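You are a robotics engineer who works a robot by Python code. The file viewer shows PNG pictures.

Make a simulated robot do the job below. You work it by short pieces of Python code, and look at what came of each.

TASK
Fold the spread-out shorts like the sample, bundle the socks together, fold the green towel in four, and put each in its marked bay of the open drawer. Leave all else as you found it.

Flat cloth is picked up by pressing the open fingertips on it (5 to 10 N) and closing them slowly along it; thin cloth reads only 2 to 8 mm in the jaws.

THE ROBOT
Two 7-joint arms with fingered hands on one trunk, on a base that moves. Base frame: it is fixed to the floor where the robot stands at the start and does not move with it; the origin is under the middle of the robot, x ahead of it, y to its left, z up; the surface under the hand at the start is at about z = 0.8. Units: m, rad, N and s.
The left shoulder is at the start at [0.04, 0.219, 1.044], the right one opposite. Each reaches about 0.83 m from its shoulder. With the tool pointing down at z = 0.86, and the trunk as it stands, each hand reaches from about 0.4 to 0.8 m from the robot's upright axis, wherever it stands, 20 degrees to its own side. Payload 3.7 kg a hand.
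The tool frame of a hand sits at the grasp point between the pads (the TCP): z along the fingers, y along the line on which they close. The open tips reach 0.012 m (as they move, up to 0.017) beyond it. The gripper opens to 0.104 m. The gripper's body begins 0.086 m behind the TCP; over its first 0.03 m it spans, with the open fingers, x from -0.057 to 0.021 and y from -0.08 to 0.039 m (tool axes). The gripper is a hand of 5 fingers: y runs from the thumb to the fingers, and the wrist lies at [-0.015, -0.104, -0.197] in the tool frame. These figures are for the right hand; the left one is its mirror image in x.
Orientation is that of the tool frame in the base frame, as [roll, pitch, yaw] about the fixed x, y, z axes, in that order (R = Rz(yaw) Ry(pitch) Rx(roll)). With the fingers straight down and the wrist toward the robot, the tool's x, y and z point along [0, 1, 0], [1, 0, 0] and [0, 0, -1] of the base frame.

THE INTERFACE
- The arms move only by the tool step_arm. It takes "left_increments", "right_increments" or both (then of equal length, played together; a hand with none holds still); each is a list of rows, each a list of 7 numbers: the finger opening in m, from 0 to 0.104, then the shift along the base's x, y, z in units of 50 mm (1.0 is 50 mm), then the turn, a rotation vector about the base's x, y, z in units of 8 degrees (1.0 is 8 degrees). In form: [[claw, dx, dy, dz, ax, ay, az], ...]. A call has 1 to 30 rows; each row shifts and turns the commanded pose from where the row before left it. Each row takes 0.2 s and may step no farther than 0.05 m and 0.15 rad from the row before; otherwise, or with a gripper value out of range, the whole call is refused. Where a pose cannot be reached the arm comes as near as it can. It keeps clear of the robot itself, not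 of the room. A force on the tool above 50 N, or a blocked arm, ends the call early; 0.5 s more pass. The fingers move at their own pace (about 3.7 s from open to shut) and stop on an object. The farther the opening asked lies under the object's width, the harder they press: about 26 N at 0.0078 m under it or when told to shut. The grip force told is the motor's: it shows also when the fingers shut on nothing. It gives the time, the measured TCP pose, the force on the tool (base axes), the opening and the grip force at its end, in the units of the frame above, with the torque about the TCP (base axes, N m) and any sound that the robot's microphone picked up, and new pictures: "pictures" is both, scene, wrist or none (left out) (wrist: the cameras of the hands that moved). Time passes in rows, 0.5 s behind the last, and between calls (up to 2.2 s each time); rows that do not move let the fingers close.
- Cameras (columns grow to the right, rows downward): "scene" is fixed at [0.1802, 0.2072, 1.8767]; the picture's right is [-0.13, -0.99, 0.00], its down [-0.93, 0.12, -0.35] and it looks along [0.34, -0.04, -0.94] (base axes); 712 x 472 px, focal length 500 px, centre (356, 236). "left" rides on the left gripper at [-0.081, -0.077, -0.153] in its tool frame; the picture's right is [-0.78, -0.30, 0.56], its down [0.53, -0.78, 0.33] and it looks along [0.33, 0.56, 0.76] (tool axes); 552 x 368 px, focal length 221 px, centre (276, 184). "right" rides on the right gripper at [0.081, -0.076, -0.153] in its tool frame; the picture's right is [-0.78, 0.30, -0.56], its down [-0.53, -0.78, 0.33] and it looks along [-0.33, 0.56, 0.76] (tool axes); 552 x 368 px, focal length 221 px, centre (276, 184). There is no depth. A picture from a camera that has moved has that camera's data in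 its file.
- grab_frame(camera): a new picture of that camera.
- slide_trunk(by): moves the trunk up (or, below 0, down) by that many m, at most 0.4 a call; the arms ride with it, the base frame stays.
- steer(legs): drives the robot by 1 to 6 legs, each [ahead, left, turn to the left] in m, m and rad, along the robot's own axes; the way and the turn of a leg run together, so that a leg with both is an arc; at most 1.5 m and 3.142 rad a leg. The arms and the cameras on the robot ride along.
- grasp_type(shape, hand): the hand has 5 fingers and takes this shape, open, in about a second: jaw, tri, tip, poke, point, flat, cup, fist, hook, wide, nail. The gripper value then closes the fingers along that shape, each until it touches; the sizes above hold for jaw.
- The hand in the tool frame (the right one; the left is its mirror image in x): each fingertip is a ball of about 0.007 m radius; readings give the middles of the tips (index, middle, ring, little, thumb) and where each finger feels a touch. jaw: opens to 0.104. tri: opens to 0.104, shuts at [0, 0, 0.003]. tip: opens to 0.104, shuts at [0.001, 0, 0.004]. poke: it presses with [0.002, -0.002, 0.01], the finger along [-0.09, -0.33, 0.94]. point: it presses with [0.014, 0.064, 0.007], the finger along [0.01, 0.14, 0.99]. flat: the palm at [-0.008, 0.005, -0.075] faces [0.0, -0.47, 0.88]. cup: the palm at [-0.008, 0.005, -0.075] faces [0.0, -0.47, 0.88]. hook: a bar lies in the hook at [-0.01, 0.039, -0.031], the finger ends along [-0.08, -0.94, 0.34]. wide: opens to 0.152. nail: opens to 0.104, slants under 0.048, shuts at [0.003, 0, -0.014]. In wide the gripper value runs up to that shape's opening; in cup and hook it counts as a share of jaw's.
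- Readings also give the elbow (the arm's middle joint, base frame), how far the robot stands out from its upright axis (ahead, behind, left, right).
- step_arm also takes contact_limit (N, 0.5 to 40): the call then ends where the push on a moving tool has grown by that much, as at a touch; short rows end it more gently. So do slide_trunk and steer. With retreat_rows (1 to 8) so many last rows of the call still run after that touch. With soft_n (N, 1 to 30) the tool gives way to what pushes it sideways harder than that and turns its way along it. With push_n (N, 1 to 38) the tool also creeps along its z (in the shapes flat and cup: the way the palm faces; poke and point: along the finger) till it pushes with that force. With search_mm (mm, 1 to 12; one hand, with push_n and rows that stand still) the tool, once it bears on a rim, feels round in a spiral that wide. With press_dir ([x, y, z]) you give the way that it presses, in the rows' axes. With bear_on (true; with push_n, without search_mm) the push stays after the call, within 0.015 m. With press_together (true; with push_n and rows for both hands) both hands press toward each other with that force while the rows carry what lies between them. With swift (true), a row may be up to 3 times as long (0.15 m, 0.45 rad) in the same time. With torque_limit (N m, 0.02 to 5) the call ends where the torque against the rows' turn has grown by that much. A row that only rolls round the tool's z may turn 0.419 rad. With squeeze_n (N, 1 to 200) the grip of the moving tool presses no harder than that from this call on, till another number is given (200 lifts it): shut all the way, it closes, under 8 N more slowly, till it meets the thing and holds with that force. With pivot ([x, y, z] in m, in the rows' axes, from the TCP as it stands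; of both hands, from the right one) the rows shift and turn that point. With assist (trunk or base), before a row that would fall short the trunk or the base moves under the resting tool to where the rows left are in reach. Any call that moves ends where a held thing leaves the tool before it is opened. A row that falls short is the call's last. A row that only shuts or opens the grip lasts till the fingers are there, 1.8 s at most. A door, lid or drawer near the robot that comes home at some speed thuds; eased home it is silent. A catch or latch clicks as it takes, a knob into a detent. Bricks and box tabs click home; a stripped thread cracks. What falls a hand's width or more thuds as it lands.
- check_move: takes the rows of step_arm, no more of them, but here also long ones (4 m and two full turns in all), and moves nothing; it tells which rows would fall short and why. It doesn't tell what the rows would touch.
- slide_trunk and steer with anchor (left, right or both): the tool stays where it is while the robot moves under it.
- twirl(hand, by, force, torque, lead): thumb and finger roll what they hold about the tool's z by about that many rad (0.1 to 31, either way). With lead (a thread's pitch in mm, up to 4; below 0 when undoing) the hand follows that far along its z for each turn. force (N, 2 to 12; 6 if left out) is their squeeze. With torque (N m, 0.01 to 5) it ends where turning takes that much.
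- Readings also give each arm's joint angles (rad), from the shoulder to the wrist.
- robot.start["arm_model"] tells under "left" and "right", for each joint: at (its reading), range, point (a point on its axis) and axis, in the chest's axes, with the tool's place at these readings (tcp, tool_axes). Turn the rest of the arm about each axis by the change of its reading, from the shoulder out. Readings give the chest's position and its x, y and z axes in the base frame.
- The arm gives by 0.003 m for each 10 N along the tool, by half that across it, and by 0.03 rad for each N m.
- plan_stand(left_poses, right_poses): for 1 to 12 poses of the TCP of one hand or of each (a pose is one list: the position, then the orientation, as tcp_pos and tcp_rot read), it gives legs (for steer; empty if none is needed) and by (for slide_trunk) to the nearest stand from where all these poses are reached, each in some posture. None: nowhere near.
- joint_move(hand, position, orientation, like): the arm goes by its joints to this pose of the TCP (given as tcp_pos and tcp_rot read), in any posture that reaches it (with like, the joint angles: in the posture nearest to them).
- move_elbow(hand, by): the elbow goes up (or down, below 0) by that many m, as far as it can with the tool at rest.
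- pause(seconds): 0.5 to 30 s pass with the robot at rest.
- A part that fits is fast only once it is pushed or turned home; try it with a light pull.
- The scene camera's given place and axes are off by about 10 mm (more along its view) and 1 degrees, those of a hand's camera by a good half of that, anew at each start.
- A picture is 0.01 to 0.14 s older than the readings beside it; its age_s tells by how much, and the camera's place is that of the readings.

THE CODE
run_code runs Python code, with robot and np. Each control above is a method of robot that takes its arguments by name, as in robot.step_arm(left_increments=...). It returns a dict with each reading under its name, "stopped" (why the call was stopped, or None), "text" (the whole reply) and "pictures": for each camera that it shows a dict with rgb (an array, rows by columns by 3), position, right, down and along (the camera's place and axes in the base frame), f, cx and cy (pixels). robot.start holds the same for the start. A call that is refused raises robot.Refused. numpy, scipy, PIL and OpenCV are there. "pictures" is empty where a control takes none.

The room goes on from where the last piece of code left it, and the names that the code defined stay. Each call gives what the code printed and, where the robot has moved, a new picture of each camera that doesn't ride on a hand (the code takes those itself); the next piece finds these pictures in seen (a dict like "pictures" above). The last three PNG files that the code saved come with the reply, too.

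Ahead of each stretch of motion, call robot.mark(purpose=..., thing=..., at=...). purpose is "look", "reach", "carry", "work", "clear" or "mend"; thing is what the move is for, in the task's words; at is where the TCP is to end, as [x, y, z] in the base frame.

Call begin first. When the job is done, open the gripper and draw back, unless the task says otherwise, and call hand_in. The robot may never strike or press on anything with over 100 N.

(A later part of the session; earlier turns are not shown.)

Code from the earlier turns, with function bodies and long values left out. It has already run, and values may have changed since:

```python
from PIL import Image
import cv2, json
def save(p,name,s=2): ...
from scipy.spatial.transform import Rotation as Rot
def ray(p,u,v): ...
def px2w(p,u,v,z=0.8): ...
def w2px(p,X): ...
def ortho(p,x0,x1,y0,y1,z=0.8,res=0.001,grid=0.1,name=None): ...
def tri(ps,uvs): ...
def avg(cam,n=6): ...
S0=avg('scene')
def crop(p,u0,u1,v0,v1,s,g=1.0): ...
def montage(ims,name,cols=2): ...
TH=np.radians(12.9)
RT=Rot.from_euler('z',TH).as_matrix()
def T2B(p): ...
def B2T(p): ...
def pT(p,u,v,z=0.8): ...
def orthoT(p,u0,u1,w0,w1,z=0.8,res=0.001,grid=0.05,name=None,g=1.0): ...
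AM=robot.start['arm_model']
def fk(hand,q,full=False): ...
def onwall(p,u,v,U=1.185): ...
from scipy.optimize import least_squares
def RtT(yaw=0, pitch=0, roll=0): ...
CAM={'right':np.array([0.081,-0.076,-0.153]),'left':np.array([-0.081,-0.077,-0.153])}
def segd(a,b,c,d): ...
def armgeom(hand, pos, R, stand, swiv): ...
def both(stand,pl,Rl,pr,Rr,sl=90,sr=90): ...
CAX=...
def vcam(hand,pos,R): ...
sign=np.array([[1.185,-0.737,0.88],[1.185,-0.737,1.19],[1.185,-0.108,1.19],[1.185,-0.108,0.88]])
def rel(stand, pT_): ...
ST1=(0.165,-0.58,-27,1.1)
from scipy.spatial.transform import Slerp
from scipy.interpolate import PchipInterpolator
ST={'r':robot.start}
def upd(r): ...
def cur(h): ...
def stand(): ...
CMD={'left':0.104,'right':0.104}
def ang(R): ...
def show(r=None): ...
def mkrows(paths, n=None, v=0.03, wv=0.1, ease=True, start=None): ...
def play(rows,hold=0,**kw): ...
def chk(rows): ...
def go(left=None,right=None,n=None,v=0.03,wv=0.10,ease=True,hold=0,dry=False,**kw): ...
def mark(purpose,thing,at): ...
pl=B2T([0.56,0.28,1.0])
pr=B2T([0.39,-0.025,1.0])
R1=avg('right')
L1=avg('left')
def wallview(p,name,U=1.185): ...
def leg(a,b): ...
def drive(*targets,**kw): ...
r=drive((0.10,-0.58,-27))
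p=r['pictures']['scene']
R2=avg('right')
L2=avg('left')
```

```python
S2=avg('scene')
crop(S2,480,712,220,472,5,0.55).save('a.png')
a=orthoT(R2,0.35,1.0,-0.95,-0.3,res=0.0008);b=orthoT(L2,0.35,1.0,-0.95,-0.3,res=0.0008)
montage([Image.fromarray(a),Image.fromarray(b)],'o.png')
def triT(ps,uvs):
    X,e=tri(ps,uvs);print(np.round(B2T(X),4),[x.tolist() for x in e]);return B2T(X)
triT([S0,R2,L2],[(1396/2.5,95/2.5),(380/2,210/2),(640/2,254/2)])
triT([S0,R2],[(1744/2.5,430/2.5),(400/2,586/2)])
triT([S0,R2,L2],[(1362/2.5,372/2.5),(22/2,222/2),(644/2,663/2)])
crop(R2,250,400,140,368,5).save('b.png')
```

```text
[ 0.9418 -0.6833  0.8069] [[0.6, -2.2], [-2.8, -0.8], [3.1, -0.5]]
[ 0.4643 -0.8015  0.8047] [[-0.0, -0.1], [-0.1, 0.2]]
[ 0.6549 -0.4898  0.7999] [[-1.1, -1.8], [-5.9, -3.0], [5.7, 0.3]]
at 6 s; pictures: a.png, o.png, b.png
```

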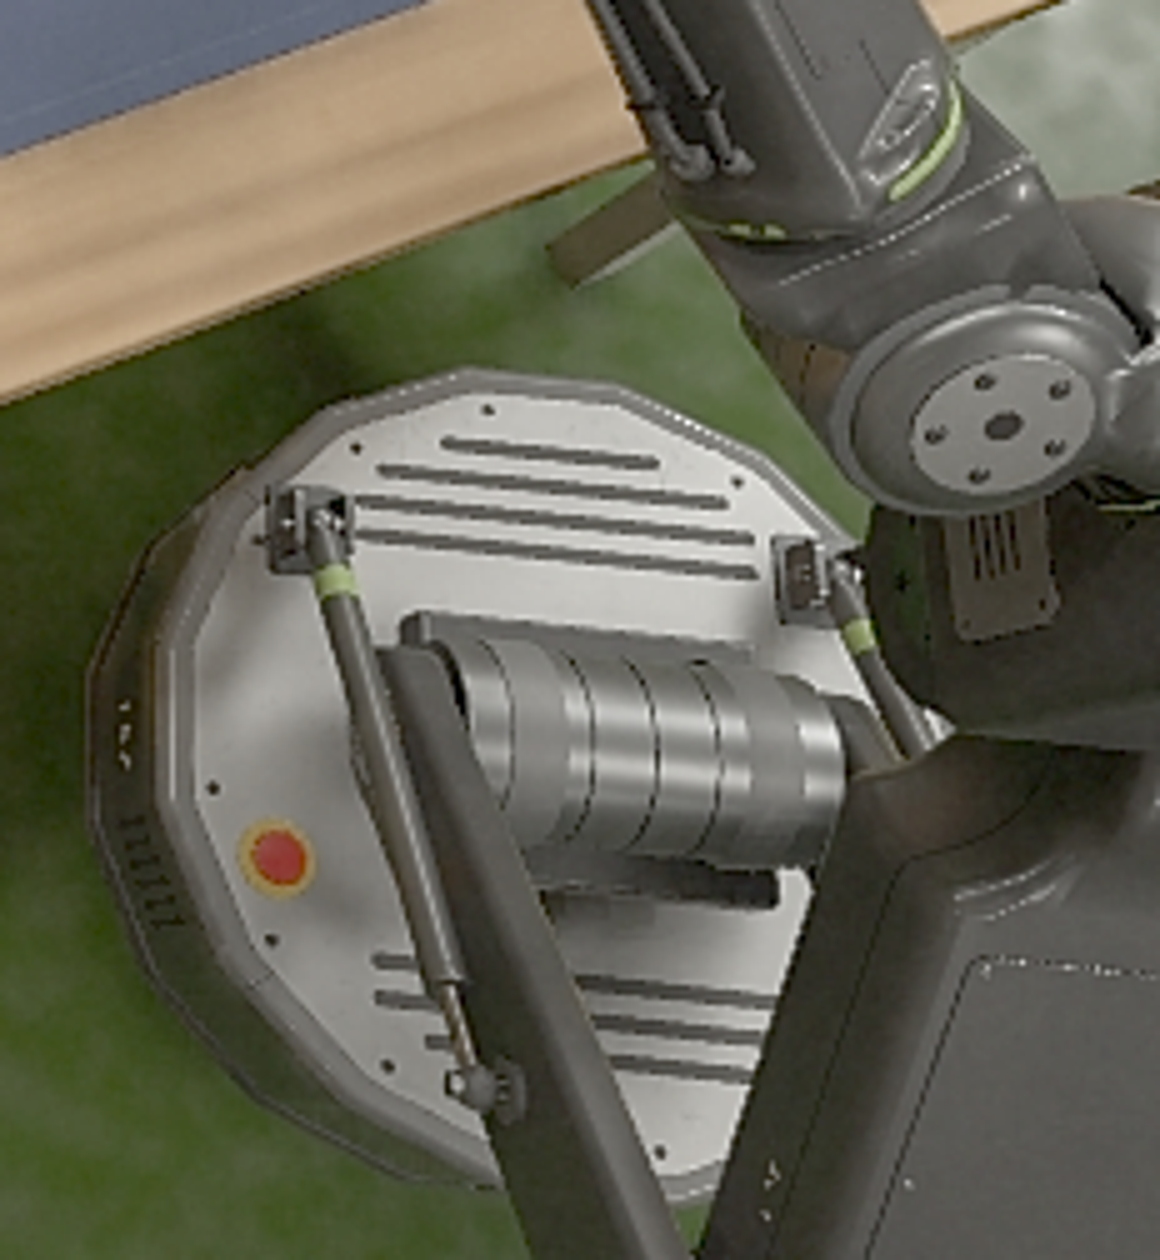

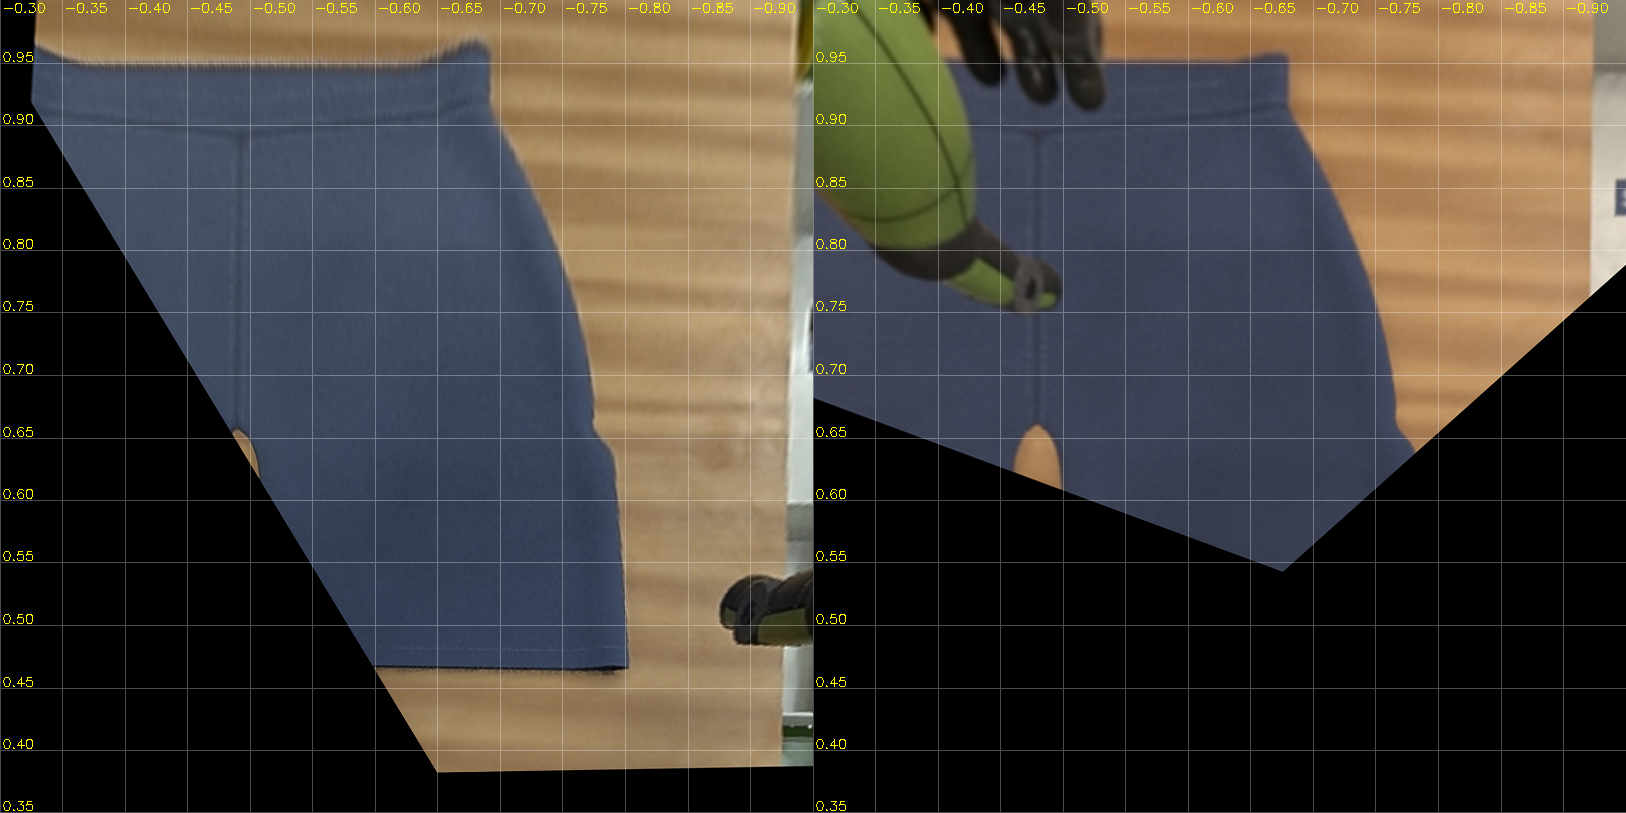

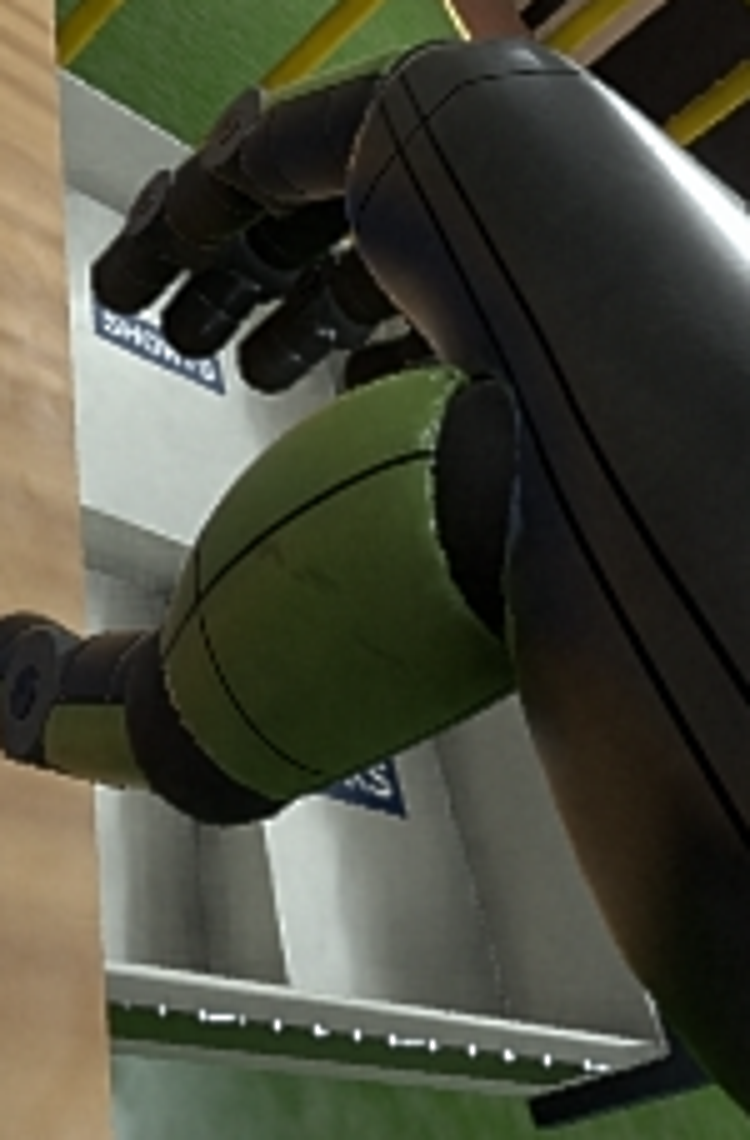

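```python
def Rh(yaw=0,pitch=0,lean=0,roll=0):
    # yaw of tool y; pitch>0 thumb side lower; lean about tool y (>0: fingertips go toward +tool x, hand body toward -x); roll about table u
    R=RtT(yaw,pitch);y=R[:,1]
    return Rot.from_euler('x',roll,degrees=True).as_matrix()@Rot.from_rotvec(y*np.radians(lean)).as_matrix()@R
print(np.round(Rh(-90,0,25),2))
def ride(st,pR0,pR1,dth):
    Rz=Rot.from_euler('z',dth,degrees=True).as_matrix()
    f=lambda p:Rz@(np.array(p)-np.array([pR0[0],pR0[1],0]))+np.array([pR1[0],pR1[1],0])
    s=f((st[0],st[1],0));return (s[0],s[1],st[2]+dth,st[3]),f,Rz
for st in [(0.165,-0.583,-26.7,1.043),(0.165,-0.583,-26.7,1.09),(0.18,-0.56,-22,1.09)]:
  for yl,ll in ((-70,18),(-80,22)):
    RL=Rh(yl,0,ll);RR=Rh(85,3)
    print(st,yl,ll)
    print(' grasp',both(st,(0.915,-0.668,0.81),RL,(0.505,-0.785,0.81),RR))
    pR=(0.505,-0.69,0.94);pL=(0.91,-0.605,0.885)
    print(' lift ',both(st,pL,RL,pR,RR))
    s2,f,Rz=ride(st,pR,(0.505,-0.36),-17)
    print(' stand2',np.round(s2,3),np.round(f(pL),3))
    print(' end  ',both(s2,(0.915,-0.343,0.825),Rh(-90,0,ll,-25),(0.505,-0.23,0.825),Rh(85,3,0,-40)))
```

```text
[[ 0.91  0.    0.42]
 [ 0.   -1.    0.  ]
 [ 0.42  0.   -0.91]]
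(0.165, -0.583, -26.7, 1.043) -70 18
 grasp [ 0.568 46.03   0.273  0.423 62.84   0.211  0.234]
 lift  [ 0.545 53.06   0.287  0.417 66.039  0.156  0.208]
 stand2 [  0.211  -0.158 -43.7     1.043] [ 0.917 -0.397  0.885]
 end   [ 0.505 27.058  0.3    0.447 89.062  0.034  0.091]
(0.165, -0.583, -26.7, 1.043) -80 22
 grasp [ 0.567 45.124  0.274  0.423 62.84   0.211  0.243]
 lift  [ 0.545 52.175  0.288  0.417 66.039  0.156  0.217]
 stand2 [  0.211  -0.158 -43.7     1.043] [ 0.917 -0.397  0.885]
 end   [ 0.493 22.046  0.3    0.447 89.062  0.034  0.091]
(0.165, -0.583, -26.7, 1.09) -70 18
 grasp [ 0.573 41.79   0.269  0.43  59.628  0.211  0.234]
 lift  [ 0.545 48.702  0.287  0.41  61.972  0.163  0.208]
 stand2 [  0.211  -0.158 -43.7     1.09 ] [ 0.917 -0.397  0.885]
 end   [ 0.515 25.248  0.294  0.449 84.795  0.034  0.091]
(0.165, -0.583, -26.7, 1.09) -80 22
 grasp [ 0.573 41.14   0.27   0.43  59.628  0.211  0.243]
 lift  [ 0.545 47.889  0.288  0.41  61.972  0.163  0.217]
 stand2 [  0.211  -0.158 -43.7     1.09 ] [ 0.917 -0.397  0.885]
 end   [ 0.504 19.826  0.295  0.449 84.795  0.034  0.093]
(0.18, -0.56, -22, 1.09) -70 18
 grasp [ 0.584 41.827  0.251  0.404 59.786  0.209  0.234]
 lift  [ 0.553 48.555  0.275  0.378 61.364  0.154  0.208]
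 stand2 [  0.232  -0.141 -39.      1.09 ] [ 0.917 -0.397  0.885]
 end   [ 0.516 22.361  0.289  0.412 85.168  0.032  0.115]
(0.18, -0.56, -22, 1.09) -80 22
 grasp [ 0.583 41.165  0.253  0.404 59.786  0.209  0.243]
 lift  [ 0.552 47.535  0.277  0.378 61.364  0.154  0.217]
 stand2 [  0.232  -0.141 -39.      1.09 ] [ 0.917 -0.397  0.885]
 end   [ 0.505 17.135  0.289  0.412 85.168  0.032  0.117]
at 6 s; pictures: none, as the robot has not moved
```

```python
import itertools
RL=Rh(-80,0,24);RR=Rh(85,3);res=[]
for u,w,hd,dth,tr in itertools.product([0.145,0.16,0.172],[-0.58,-0.55,-0.52,-0.49],[-27,-32,-37],[-6,-9,-12],[0.28,0.31]):
    st=(u,w,hd,1.07);pR=(0.505,-0.68,0.945);pL=(0.91,-0.612,0.88)
    s2,f,Rz=ride(st,pR,(0.505,-0.68+tr),dth)
    if s2[0]>0.18 or f(pL)[1]>-0.375: continue
    a=both(st,(0.915,-0.668,0.81),RL,(0.505,-0.785,0.81),RR)
    if a[0]>0.588: continue
    c=both(s2,(0.915,-0.343,0.825),Rh(-90,0,24,-20),(0.505,-0.23,0.825),Rh(85,3,0,-30))
    res.append((min(c[5]+0.02,c[6]),st,dth,tr,np.round(s2,3),np.round(f(pL),3),a[0],c))
res.sort(key=lambda x:-x[0])
for x in res[:12]: print(*x)
```

```text
0.095 (0.145, -0.49, -37, 1.07) -9 0.28 [  0.179  -0.156 -46.      1.07 ] [ 0.916 -0.396  0.88 ] 0.579 [ 0.517 24.797  0.298  0.472 78.246  0.075  0.124]
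0.091 (0.145, -0.52, -32, 1.07) -9 0.28 [  0.174  -0.186 -41.      1.07 ] [ 0.916 -0.396  0.88 ] 0.585 [ 0.529 27.492  0.295  0.472 77.996  0.071  0.115]
0.09000000000000001 (0.145, -0.55, -32, 1.07) -12 0.31 [  0.18   -0.168 -44.      1.07 ] [ 0.915 -0.388  0.88 ] 0.575 [ 0.519 25.457  0.297  0.469 78.111  0.07   0.12 ]
0.08900000000000001 (0.145, -0.58, -27, 1.07) -12 0.31 [  0.174  -0.197 -39.      1.07 ] [ 0.915 -0.388  0.88 ] 0.583 [ 0.533 28.582  0.294  0.471 77.918  0.069  0.11 ]
0.085 (0.145, -0.55, -32, 1.07) -9 0.28 [  0.17   -0.215 -41.      1.07 ] [ 0.916 -0.396  0.88 ] 0.575 [ 0.527 29.492  0.297  0.486 77.954  0.065  0.092]
0.085 (0.145, -0.55, -37, 1.07) -12 0.31 [  0.18   -0.168 -49.      1.07 ] [ 0.915 -0.388  0.88 ] 0.557 [ 0.505 24.755  0.3    0.482 78.307  0.065  0.105]
0.085 (0.145, -0.52, -37, 1.07) -9 0.28 [  0.174  -0.186 -46.      1.07 ] [ 0.916 -0.396  0.88 ] 0.567 [ 0.514 26.545  0.3    0.484 78.163  0.065  0.102]
0.084 (0.145, -0.58, -32, 1.07) -12 0.31 [  0.174  -0.197 -44.      1.07 ] [ 0.915 -0.388  0.88 ] 0.565 [ 0.518 27.492  0.299  0.484 78.06   0.064  0.098]
0.082 (0.145, -0.58, -27, 1.07) -9 0.28 [  0.165  -0.245 -36.      1.07 ] [ 0.916 -0.396  0.88 ] 0.583 [ 0.541 33.096  0.294  0.49  77.824  0.068  0.082]
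0.08 (0.145, -0.58, -27, 1.07) -12 0.28 [  0.174  -0.227 -39.      1.07 ] [ 0.915 -0.418  0.88 ] 0.583 [ 0.526 29.963  0.297  0.482 77.861  0.06   0.087]
0.079 (0.145, -0.55, -37, 1.07) -9 0.28 [  0.17   -0.215 -46.      1.07 ] [ 0.916 -0.396  0.88 ] 0.557 [ 0.513 28.671  0.301  0.498 78.111  0.059  0.079]
0.078 (0.145, -0.58, -37, 1.07) -12 0.31 [  0.174  -0.197 -49.      1.07 ] [ 0.915 -0.388  0.88 ] 0.548 [ 0.504 26.891  0.301  0.495 78.246  0.058  0.082]
at 6 s; pictures: none, as the robot has not moved
```

```python
mark('reach','shorts',(0.505,-0.785,0.85))
r=drive((0.152,-0.562,-30))
RL=Rh(-80,0,24);RR=Rh(85,3)
pL=np.array([0.915,-0.668,0.85]);pR=np.array([0.505,-0.785,0.85])
rows=go(left=[(pL,RL,0.05)],right=[(pR,RR,0.05)],wv=0.12,dry=True)
```

```text
legs [[ 0.029  0.04  -0.057]]
left [ 0.7763 -0.5942  0.998 ] yaw,tilt [-11.8   0.4] open 0.055 gf 0.2 F [-0.  -0.2  0.2] elbow [ 0.54 -0.3   1.22] q [-0.7   2.41  0.81  1.64  1.6  -1.11  1.12]
right [ 0.4781 -0.7741  0.9989] yaw,tilt [-13.9  23.7] open 0.0542 gf 0.1 F [-0.3 -0.2 -0.1] elbow [ 0.22 -1.03  1.15] q [ 1.96  0.57 -1.5   2.45  0.94 -1.56  1.65]
stand [  0.151  -0.558 -29.573   1.043] t 7.9
17 rows: left hand would fall short: row 14, 15, 16, 17 (row 14: joint 1, 2 at its end (1 is at the shoulder); short by 0.005 m and 0.017 rad; another posture of the arm reaches the last pose; with assist the robot looks for a place from which the rows are in reach)
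left fingertips at the last pose, as now bent (base frame): [[1.049, -0.482, 0.847], [1.063, -0.476, 0.854], [1.075, -0.47, 0.864], [1.085, -0.468, 0.881], [1.026, -0.414, 0.85]]
right fingertips at the last pose, as now bent (base frame): [[0.655, -0.62, 0.849], [0.671, -0.618, 0.85], [0.687, -0.615, 0.853], [0.703, -0.612, 0.865], [0.671, -0.689, 0.847]]
at 8 s; pictures: scene
```

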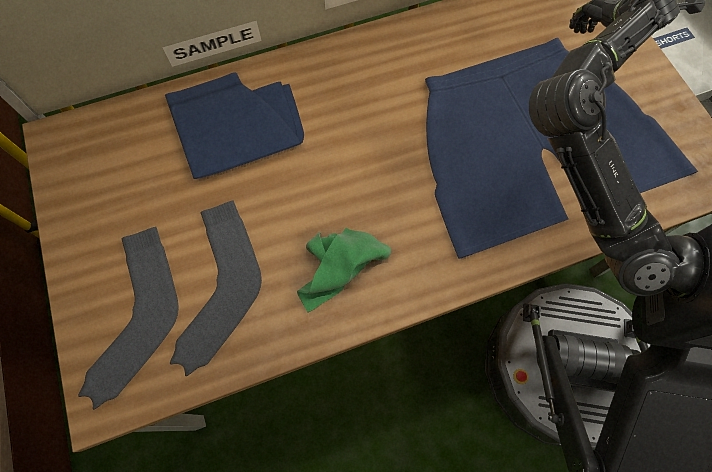

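```python
def tochest(pos,R,st):
    Rz=Rot.from_euler('z',st[2],degrees=True).as_matrix();return Rz.T@(np.array(pos)-np.array([st[0],st[1],st[3]])),Rz.T@R
def ik(hand,pos,R,st,q0,swiv=None):
    p,Rc=tochest(pos,R,st);rg=np.array(AM[hand]['range'])
    Et=None
    if swiv is not None: Et=tochest(armgeom(hand,np.array(pos),R,st,swiv)['E'],R,st)[0]
    def f(q):
        t,Rt,pts,_=fk(hand,q,True);e=[(t-p)*10,Rot.from_matrix(Rt@Rc.T).as_rotvec()*2,(q-q0)*0.003]
        if Et is not None: e.append((pts[3]-Et)*0.5)
        return np.concatenate(e)
    s=least_squares(f,np.clip(q0,rg[:,0]+0.02,rg[:,1]-0.02),bounds=(rg[:,0]+0.01,rg[:,1]-0.01))
    t,Rt,pts,_=fk(hand,s.x,True)
    return s.x,round(float(np.linalg.norm(t-p)),4),round(float(Rot.from_matrix(Rt@Rc.T).magnitude()),3),np.round(pts[3]+[0,0,st[3]],2)
st=stand();q0=np.array([1.6,0.4,-1.4,1.0,1.0,-0.8,1.0])
s2=(0.178,-0.18,-41.5,1.043)
for sw in (60,90,120):
    q=q0
    for s_,p_,R_ in [(st,(0.90,-0.66,0.9),RL),(st,(0.915,-0.668,0.81),RL),(st,(0.91,-0.612,0.88),RL),(s2,(0.915,-0.343,0.825),Rh(-90,0,24,-20))]:
        q,e1,e2,E=ik('left',p_,R_,s_,q,sw);print(sw,np.round(q,2),e1,e2,E)
for sw in (70,90,110):
    q=np.array(ST['r']['right_joint angles'])
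    for s_,p_,R_ in [(st,(0.505,-0.785,0.81),RR),(st,(0.505,-0.68,0.945),RR),(s2,(0.505,-0.23,0.825),Rh(85,3,0,-30))]:
        q,e1,e2,E=ik('right',p_,R_,s_,q,sw);print('R',sw,np.round(q,2),e1,e2,E)
```

```text
60 [ 1.37  0.59 -0.95  1.    1.22 -1.14 -0.74] 0.0 0.0 [0.31 0.38 1.  ]
60 [ 1.25  0.52 -0.95  0.85  1.21 -0.97 -0.86] 0.0 0.0 [0.31 0.36 0.97]
60 [ 1.3   0.69 -0.91  1.04  1.26 -1.13 -0.82] 0.0 0.0 [0.29 0.41 0.99]
60 [ 0.88  0.88 -0.64  1.23  1.52 -0.76 -0.99] 0.0 0.0 [0.21 0.46 0.92]
90 [ 1.65  0.66 -1.58  1.    1.65 -0.89 -0.7 ] 0.0 0.0 [0.3  0.4  1.07]
90 [ 1.48  0.59 -1.55  0.85  1.65 -0.75 -0.81] 0.0 0.0 [0.31 0.38 1.02]
90 [ 1.62  0.77 -1.58  1.04  1.69 -0.86 -0.79] 0.0 0.0 [0.28 0.42 1.06]
90 [ 1.32  1.03 -1.43  1.23  2.04 -0.46 -1.1 ] 0.0 0.0 [0.21 0.48 1.  ]
120 [ 1.93  0.59 -2.2   1.    2.19 -0.65 -0.82] 0.0 0.0 [0.3  0.38 1.13]
120 [ 1.71  0.53 -2.15  0.85  2.23 -0.54 -0.95] 0.0 0.0 [0.32 0.36 1.07]
120 [ 1.93  0.68 -2.25  1.04  2.26 -0.62 -0.95] 0.0 0.0 [0.28 0.41 1.12]
120 [ 1.73  0.98 -2.13  1.23  2.85 -0.3  -1.61] 0.0 0.0 [0.23 0.47 1.06]
R 70 [ 1.22  0.5  -1.2   1.6   1.84 -1.37 -0.99] 0.0 0.0 [ 0.31 -0.36  0.95]
R 70 [ 1.48  0.27 -1.15  1.65  1.91 -1.4  -0.6 ] 0.0 0.0 [ 0.35 -0.29  1.02]
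R 70 [ 1.34 -0.32 -1.37  1.53  1.36 -1.65 -0.43] 0.0 0.0 [ 0.33 -0.1   0.98]
R 90 [ 1.49  0.54 -1.59  1.6   2.11 -1.13 -1.1 ] 0.0 0.0 [ 0.32 -0.37  1.02]
R 90 [ 1.73  0.33 -1.47  1.65  2.18 -1.16 -0.73] 0.0 0.0 [ 0.34 -0.31  1.09]
R 90 [ 1.58 -0.29 -1.56  1.53  1.61 -1.4  -0.41] 0.0 0.0 [ 0.34 -0.11  1.05]
R 110 [ 1.76  0.49 -1.98  1.6   2.44 -0.93 -1.29] 0.0 0.0 [ 0.32 -0.35  1.09]
R 110 [ 1.99  0.32 -1.81  1.65  2.51 -0.97 -0.94] 0.0 0.0 [ 0.32 -0.3   1.16]
R 110 [ 1.82 -0.31 -1.75  1.53  1.86 -1.15 -0.45] 0.0 0.0 [ 0.33 -0.1   1.11]
at 8 s; pictures: none, as the robot has not moved
```

```python
def jmove(h,pos,R,like=None):
    kw={} if like is None else dict(like=[float(x) for x in like])
    r=upd(robot.joint_move(hand=h,position=[float(x) for x in T2B(pos)],orientation=[float(x) for x in Rot.from_matrix(RT@R).as_euler('xyz')],**kw));show(r);return r
mark('reach','shorts waist corner',(0.905,-0.662,0.9))
try:
    jmove('left',(0.905,-0.662,0.9),RL,[1.65,0.66,-1.58,1.0,1.65,-0.89,-0.7])
    rows=go(left=[(pL,RL,0.05)],right=[(pR,RR,0.05)],wv=0.12,dry=True)
except robot.Refused as e: print(e)
```

```text
left [ 0.9048 -0.6616  0.9002] yaw,tilt [-80.   23.8] open 0.055 gf 0.1 F [-0.3 -0.   0. ] elbow [ 0.61 -0.37  1.06] q [ 1.61  0.65 -1.48  0.97  1.58 -0.93 -0.71]
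right [ 0.4769 -0.7745  0.999 ] yaw,tilt [-13.9  23.9] open 0.0542 gf 0.1 F [-0.2 -0.3 -0.2] elbow [ 0.22 -1.03  1.15] q [ 1.96  0.57 -1.5   2.45  0.93 -1.56  1.66]
stand [  0.151  -0.558 -29.573   1.046] t 13.7
17 rows: every row is in reach
left fingertips at the last pose, as now bent (base frame): [[1.051, -0.481, 0.844], [1.065, -0.475, 0.851], [1.077, -0.47, 0.861], [1.087, -0.468, 0.878], [1.028, -0.414, 0.847]]
right fingertips at the last pose, as now bent (base frame): [[0.656, -0.62, 0.849], [0.673, -0.618, 0.85], [0.689, -0.615, 0.853], [0.704, -0.612, 0.865], [0.673, -0.689, 0.847]]
at 14 s; pictures: scene
```

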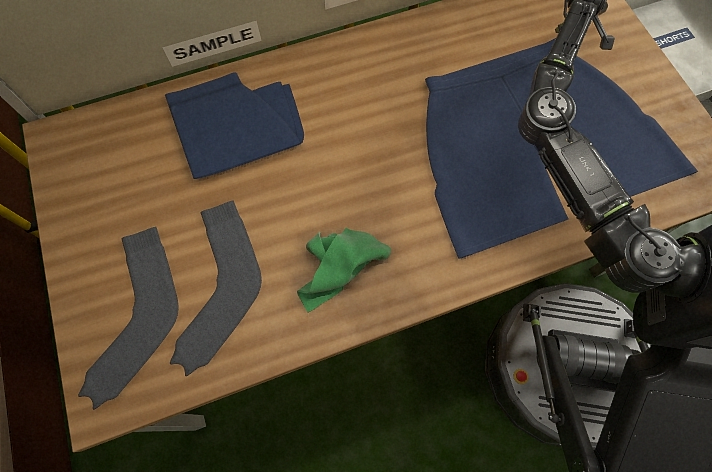

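```python
mark('reach','shorts',(0.505,-0.785,0.845))
pL=np.array([0.915,-0.666,0.845]);pR=np.array([0.505,-0.783,0.845])
r=go(left=[(pL,RL,0.05)],right=[(pR,RR,0.05)],wv=0.12)
def tips(h):
    p,R=cur(h);return np.round(p+np.array(ST['r'][h+'_fingertips'])@R.T,4)
print(tips('left'));print(tips('right'))
def look(*cams,n=3):
    return [avg(c,n) for c in cams]
def overlay(p,h=None,zs=0.8,s=2,g=0.8):
    im=np.ascontiguousarray(np.array(crop(p,0,p['rgb'].shape[1],0,p['rgb'].shape[0],s,g)))
    if h:
        for t in tips(h):
            a=w2px(p,T2B(t))*s;b=w2px(p,T2B([t[0],t[1],zs]))*s
            cv2.circle(im,tuple(int(x) for x in a),3,(255,0,0),1);cv2.circle(im,tuple(int(x) for x in b),3,(255,255,0),1)
    return Image.fromarray(im)
L3,R3=look('left','right')
montage([overlay(L3,'left'),overlay(R3,'right')],'a.png',1)
a=orthoT(L3,0.8,1.0,-0.78,-0.55,res=0.0004,z=0.805);b=orthoT(R3,0.42,0.62,-0.88,-0.65,res=0.0004,z=0.802)
montage([Image.fromarray(a),Image.fromarray(b)],'o.png')
```

```text
left [ 0.9152 -0.6661  0.8449] yaw,tilt [-80.   24.1] open 0.0496 gf 0.0 F [0.2 0.3 0.1] elbow [ 0.61 -0.38  1.03] q [ 1.5   0.62 -1.46  0.9   1.57 -0.84 -0.77]
right [ 0.5039 -0.7825  0.8469] yaw,tilt [84.7  3.2] open 0.0498 gf 0.0 F [-0.1  0.2  0. ] elbow [ 0.25 -1.04  1.03] q [ 1.54  0.54 -1.54  1.62  2.13 -1.18 -1.03]
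stand [  0.151  -0.558 -29.573   1.042] t 18.2
  | left joints allow a turn about the tool's z of: [0.349, -2.269]
  | right joints allow a turn about the tool's z of: [4.189, -2.269]
[[ 0.9161 -0.6985  0.8394]
 [ 0.9321 -0.6953  0.8462]
 [ 0.9452 -0.695   0.8557]
 [ 0.9554 -0.695   0.8732]
 [ 0.9108 -0.633   0.8424]]
[[ 0.5009 -0.7496  0.8448]
 [ 0.5176 -0.7509  0.8437]
 [ 0.5343 -0.7516  0.8485]
 [ 0.5494 -0.7524  0.8601]
 [ 0.5014 -0.8153  0.8421]]
at 18 s; pictures: scene, a.png, o.png
```

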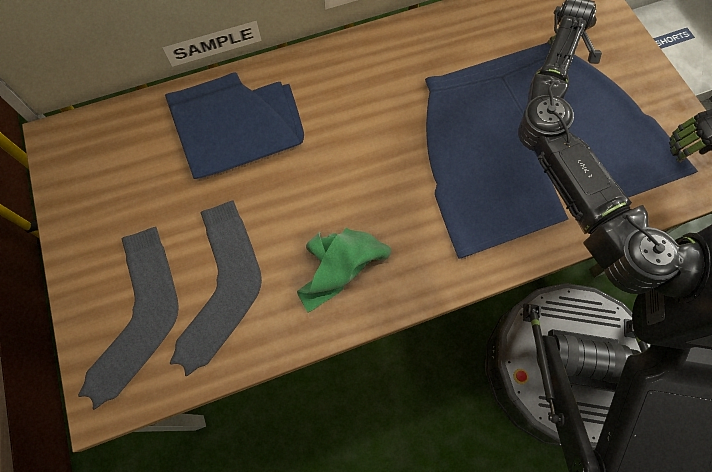

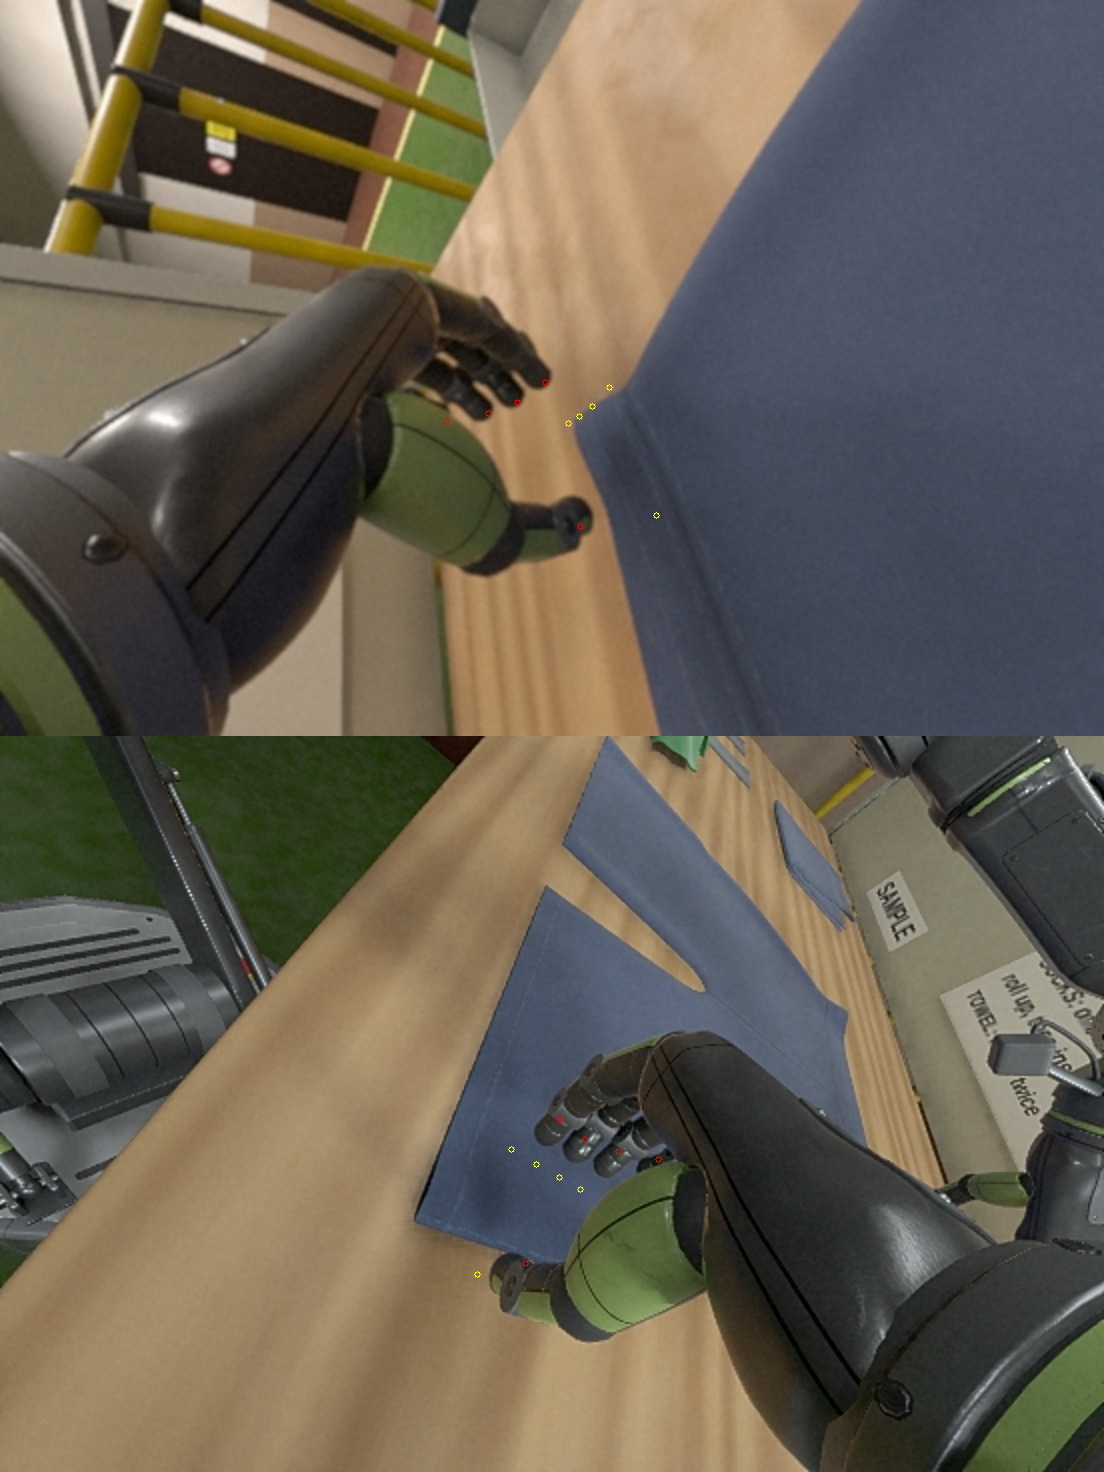

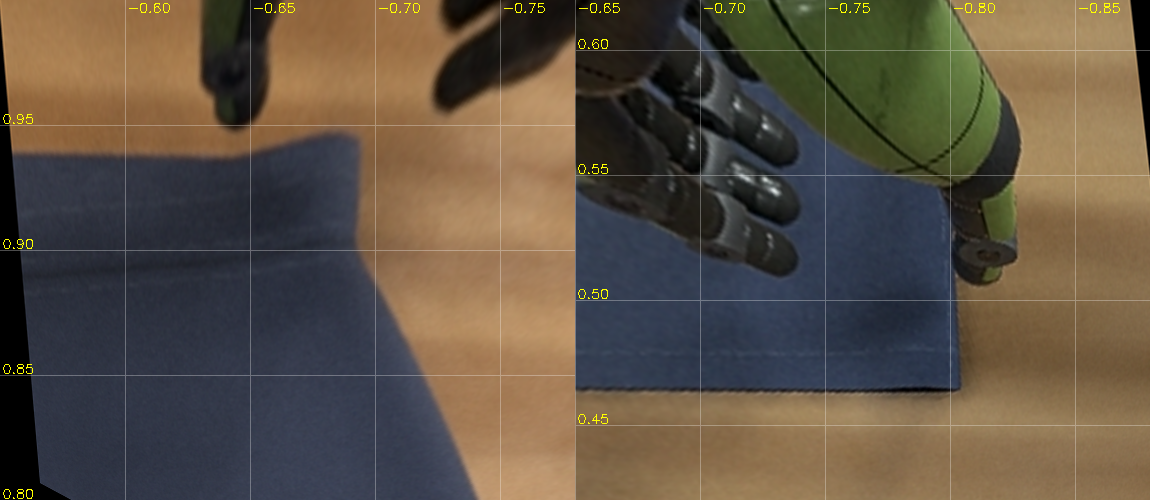

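```python
CORR={'right':(0.0054,-0.0035),'left':(0.0023,0.0035)}
_avg=avg
def avg(cam,n=3):
    p=_avg(cam,n)
    if cam in CORR: p['position']=p['position']+CORR[cam][0]*p['right']+CORR[cam][1]*p['down']
    return p
L3,R3=look('left','right')
print(pT(L3,623/2,392/2,0.806),pT(L3,577/2,428/2,0.81),pT(R3,415/2,(1220-736)/2,0.801))
mark('reach','shorts',(0.503,-0.781,0.812))
r=go(left=[((0.917,-0.669,0.826),RL,0.05)],right=[((0.503,-0.780,0.822),RR,0.05)],n=3)
def press(hands,N=7,n=8,d=(0,0,-1),**kw):
    r=upd(robot.step_arm(**{h+'_increments':[[CMD[h],0,0,0,0,0,0]]*n for h in hands},push_n=N,press_dir=[float(x) for x in T2B(d)],**kw));show(r);return r
r=press(['left','right'],7,8)
print(tips('left'));print(tips('right'))
L3,R3=look('left','right')
montage([overlay(L3,'left'),overlay(R3,'right')],'a.png',1)
```

```text
[ 0.90120469 -0.684351    0.806     ] [ 0.93520744 -0.68023584  0.81      ] [ 0.46927558 -0.79804384  0.801     ]
left [ 0.917  -0.6684  0.826 ] yaw,tilt [-80.   24.2] open 0.0496 gf 0.1 F [ 0.1  0.2 -0.2] elbow [ 0.61 -0.38  1.02] q [ 1.5   0.6  -1.51  0.87  1.6  -0.8  -0.79]
right [ 0.5028 -0.7802  0.8223] yaw,tilt [85.2  2.5] open 0.0498 gf 0.1 F [-0.1  0.1  0. ] elbow [ 0.25 -1.03  1.03] q [ 1.53  0.54 -1.59  1.63  2.12 -1.14 -1.06]
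stand [  0.151  -0.558 -29.573   1.04 ] t 19.2
  | left joints allow a turn about the tool's z of: [0.349, -2.269]
  | right joints allow a turn about the tool's z of: [3.491, -2.269]
left [ 0.9167 -0.6692  0.8098] yaw,tilt [-80.   24.3] open 0.0496 gf 0.2 F [-0.4  1.   6.1] elbow [ 0.61 -0.38  1.01] q [ 1.46  0.59 -1.49  0.86  1.6  -0.77 -0.81]
right [ 0.5026 -0.7798  0.8181] yaw,tilt [85.1  2.3] open 0.0504 gf 0.0 F [-0.2  0.6  8.5] elbow [ 0.25 -1.03  1.02] q [ 1.52  0.53 -1.59  1.62  2.11 -1.14 -1.06]
stand [  0.151  -0.558 -29.573   1.04 ] t 21.3
  | left_mean force: [-0.12, 0.35, 2.06]
  | left_touch: [[-0.0097, 0.0332, 0.0116], -, -, -, -]
  | right_mean force: [0.09, 0.12, 5.75]
  | right_touch: [-, -, -, -, [0.0046, -0.0359, 0.0117]]
  | left joints allow a turn about the tool's z of: [0.349, -0.175]
  | right joints allow a turn about the tool's z of: [3.491, -2.269]
[[ 0.9192 -0.7005  0.8041]
 [ 0.9337 -0.6983  0.8112]
 [ 0.9468 -0.698   0.8207]
 [ 0.9569 -0.698   0.8383]
 [ 0.9123 -0.636   0.8073]]
[[ 0.4994 -0.7469  0.8155]
 [ 0.5161 -0.748   0.8145]
 [ 0.5328 -0.7486  0.8193]
 [ 0.5478 -0.7491  0.8309]
 [ 0.5003 -0.8127  0.8138]]
at 21 s; pictures: scene, a.png
```

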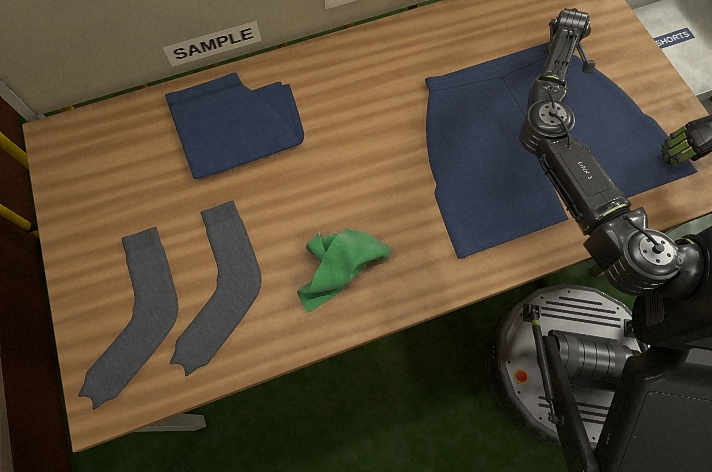

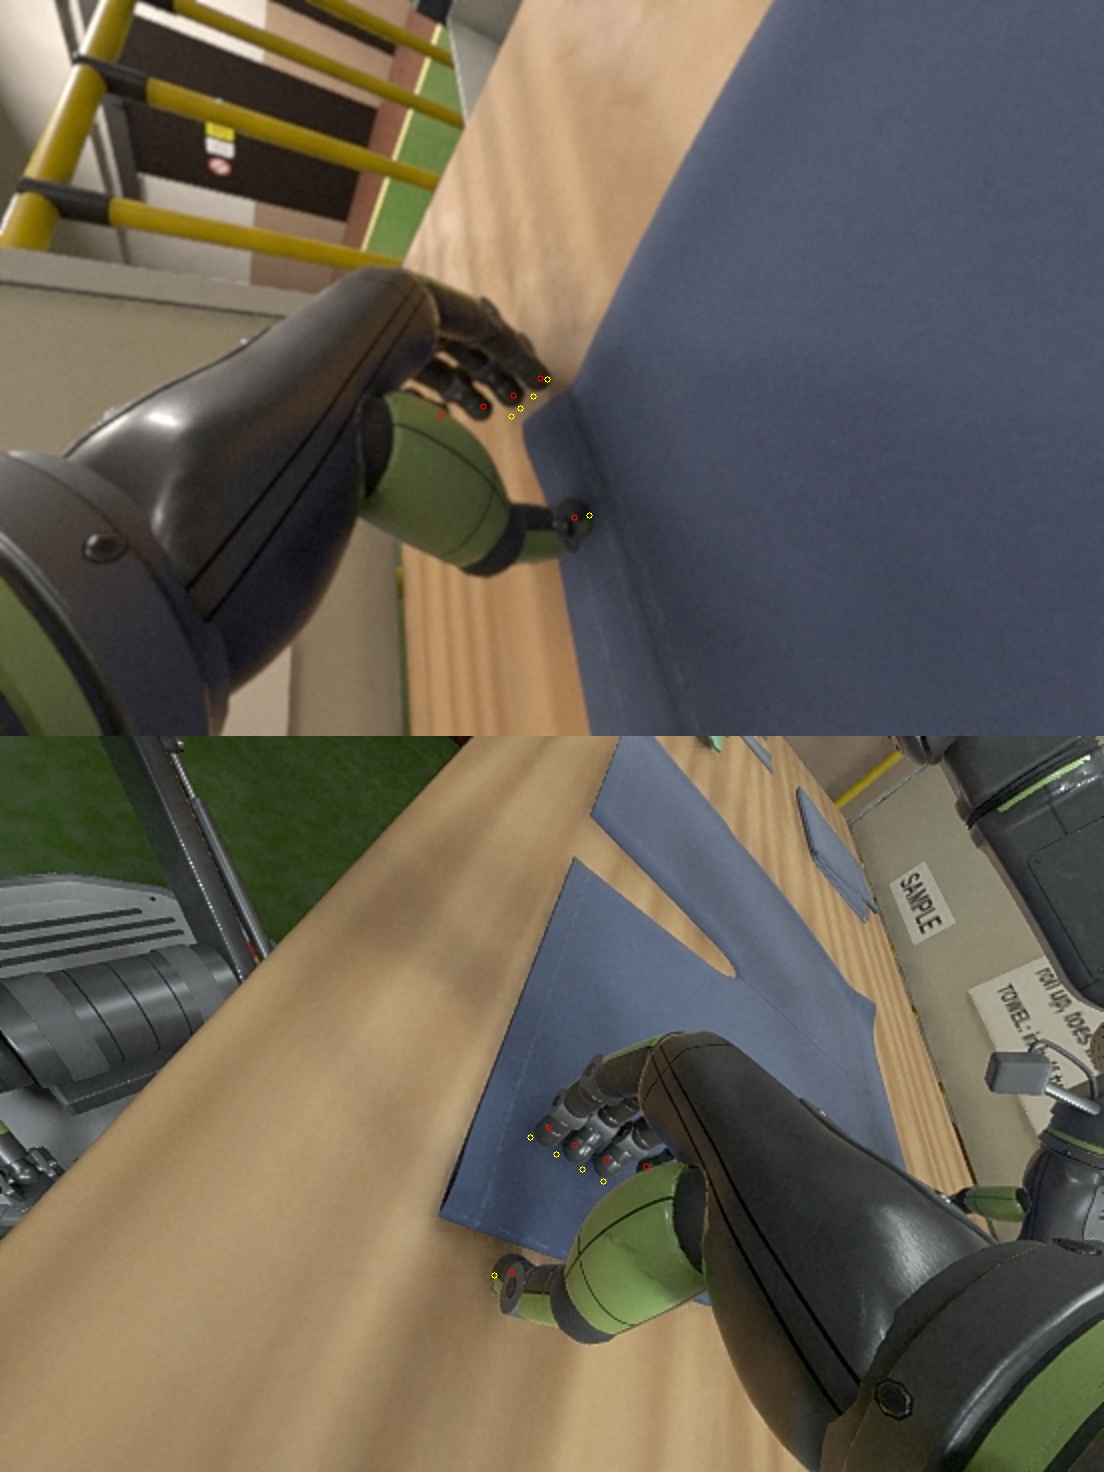

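```python
mark('work','shorts',(0.503,-0.755,0.818))
RL=Rh(-80,2.5,24);RR=Rh(85,-0.3)
r=go(left=[(None,RL)],right=[(None,RR)],n=2,hold=2,push_n=7,press_dir=[0,0,-1])
print(tips('left'));print(tips('right'))
```

```text
left [ 0.916  -0.6693  0.8092] yaw,tilt [-79.9  24.3] open 0.051 gf 0.0 F [-0.9  0.8  5.7] elbow [ 0.61 -0.38  1.01] q [ 1.44  0.61 -1.48  0.88  1.61 -0.74 -0.8 ]
right [ 0.503  -0.7789  0.8178] yaw,tilt [85.   0.6] open 0.0502 gf 0.1 F [-0.1  0.1  7.3] elbow [ 0.25 -1.03  1.03] q [ 1.53  0.52 -1.6   1.62  2.09 -1.14 -1.03]
stand [  0.151  -0.558 -29.573   1.04 ] t 22.6
  | left_mean force: [-1.33, 0.46, 6.49]
  | right_mean force: [0.37, 0.17, 6.5]
  | left joints allow a turn about the tool's z of: [0.349, -0.175]
  | right joints allow a turn about the tool's z of: [3.491, -2.269]
[[ 0.9183 -0.703   0.8041]
 [ 0.933  -0.6984  0.8115]
 [ 0.946  -0.6978  0.8211]
 [ 0.9561 -0.6972  0.8387]
 [ 0.9117 -0.6355  0.8057]]
[[ 0.4999 -0.746   0.8142]
 [ 0.5167 -0.748   0.8139]
 [ 0.5333 -0.7477  0.818 ]
 [ 0.5484 -0.7479  0.8295]
 [ 0.5006 -0.8118  0.8144]]
at 23 s; pictures: scene
```

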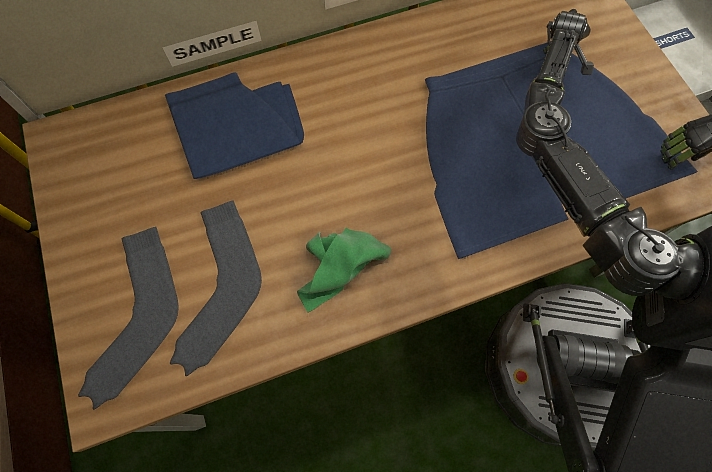

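```python
print(ST['r'].get('left_touch'),ST['r'].get('right_touch'))
def pinch(spec,N=6,n=9,hold=3,end=0.0):
    # spec: {hand: shift vector (table frame) over the closing}
    rows={}
    for h,d in spec.items():
        o=CMD[h];os_=np.linspace(o,end,n+1)[1:]
        rows[h]=[[float(x)]+list(T2B(np.array(d,float))/n/0.05)+[0,0,0] for x in os_]
    r=play(rows,hold,push_n=N,press_dir=[0,0,-1]);show(r);return r
r=pinch({'left':-cur('left')[1][:,1]*[1,1,0]*0.02,'right':cur('right')[1][:,1]*[1,1,0]*0.02})
print(tips('left'));print(tips('right'))
L3,R3=look('left','right')
montage([overlay(L3),overlay(R3)],'a.png',1)
```

```text
[[-0.0097, 0.0332, 0.0116], None, None, None, None] [None, None, None, None, [0.0046, -0.0359, 0.0117]]
left [ 0.9135 -0.6511  0.8111] yaw,tilt [-79.9  24.5] open 0.0076 gf 25.9 F [ 2.1 -1.   7.7] elbow [ 0.61 -0.36  1.01] q [ 1.44  0.68 -1.47  0.96  1.6  -0.74 -0.79]
right [ 0.5049 -0.76    0.8194] yaw,tilt [85.   0.2] open 0.0 gf 25.9 F [0.5 0.1 6.2] elbow [ 0.26 -1.02  1.03] q [ 1.54  0.48 -1.6   1.64  2.06 -1.12 -0.98]
stand [  0.151  -0.558 -29.573   1.04 ] t 25.5
  | left_mean force: [1.42, -1.65, 7.29]
  | left_touch: [[-0.0131, 0.0129, 0.011], -, -, -, -]
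  | right_mean force: [0.16, 1.05, 6.75]
  | left joints allow a turn about the tool's z of: [0.524, -0.175]
  | right joints allow a turn about the tool's z of: [3.491, -2.269]
[[ 0.9095 -0.6657  0.8041]
 [ 0.9248 -0.6548  0.8139]
 [ 0.9381 -0.6522  0.8223]
 [ 0.9497 -0.6516  0.8402]
 [ 0.9092 -0.653   0.8111]]
[[ 0.4995 -0.7536  0.8144]
 [ 0.5168 -0.755   0.8144]
 [ 0.5326 -0.7612  0.8178]
 [ 0.5464 -0.7621  0.8317]
 [ 0.5042 -0.7684  0.8161]]
at 26 s; pictures: scene, a.png
```

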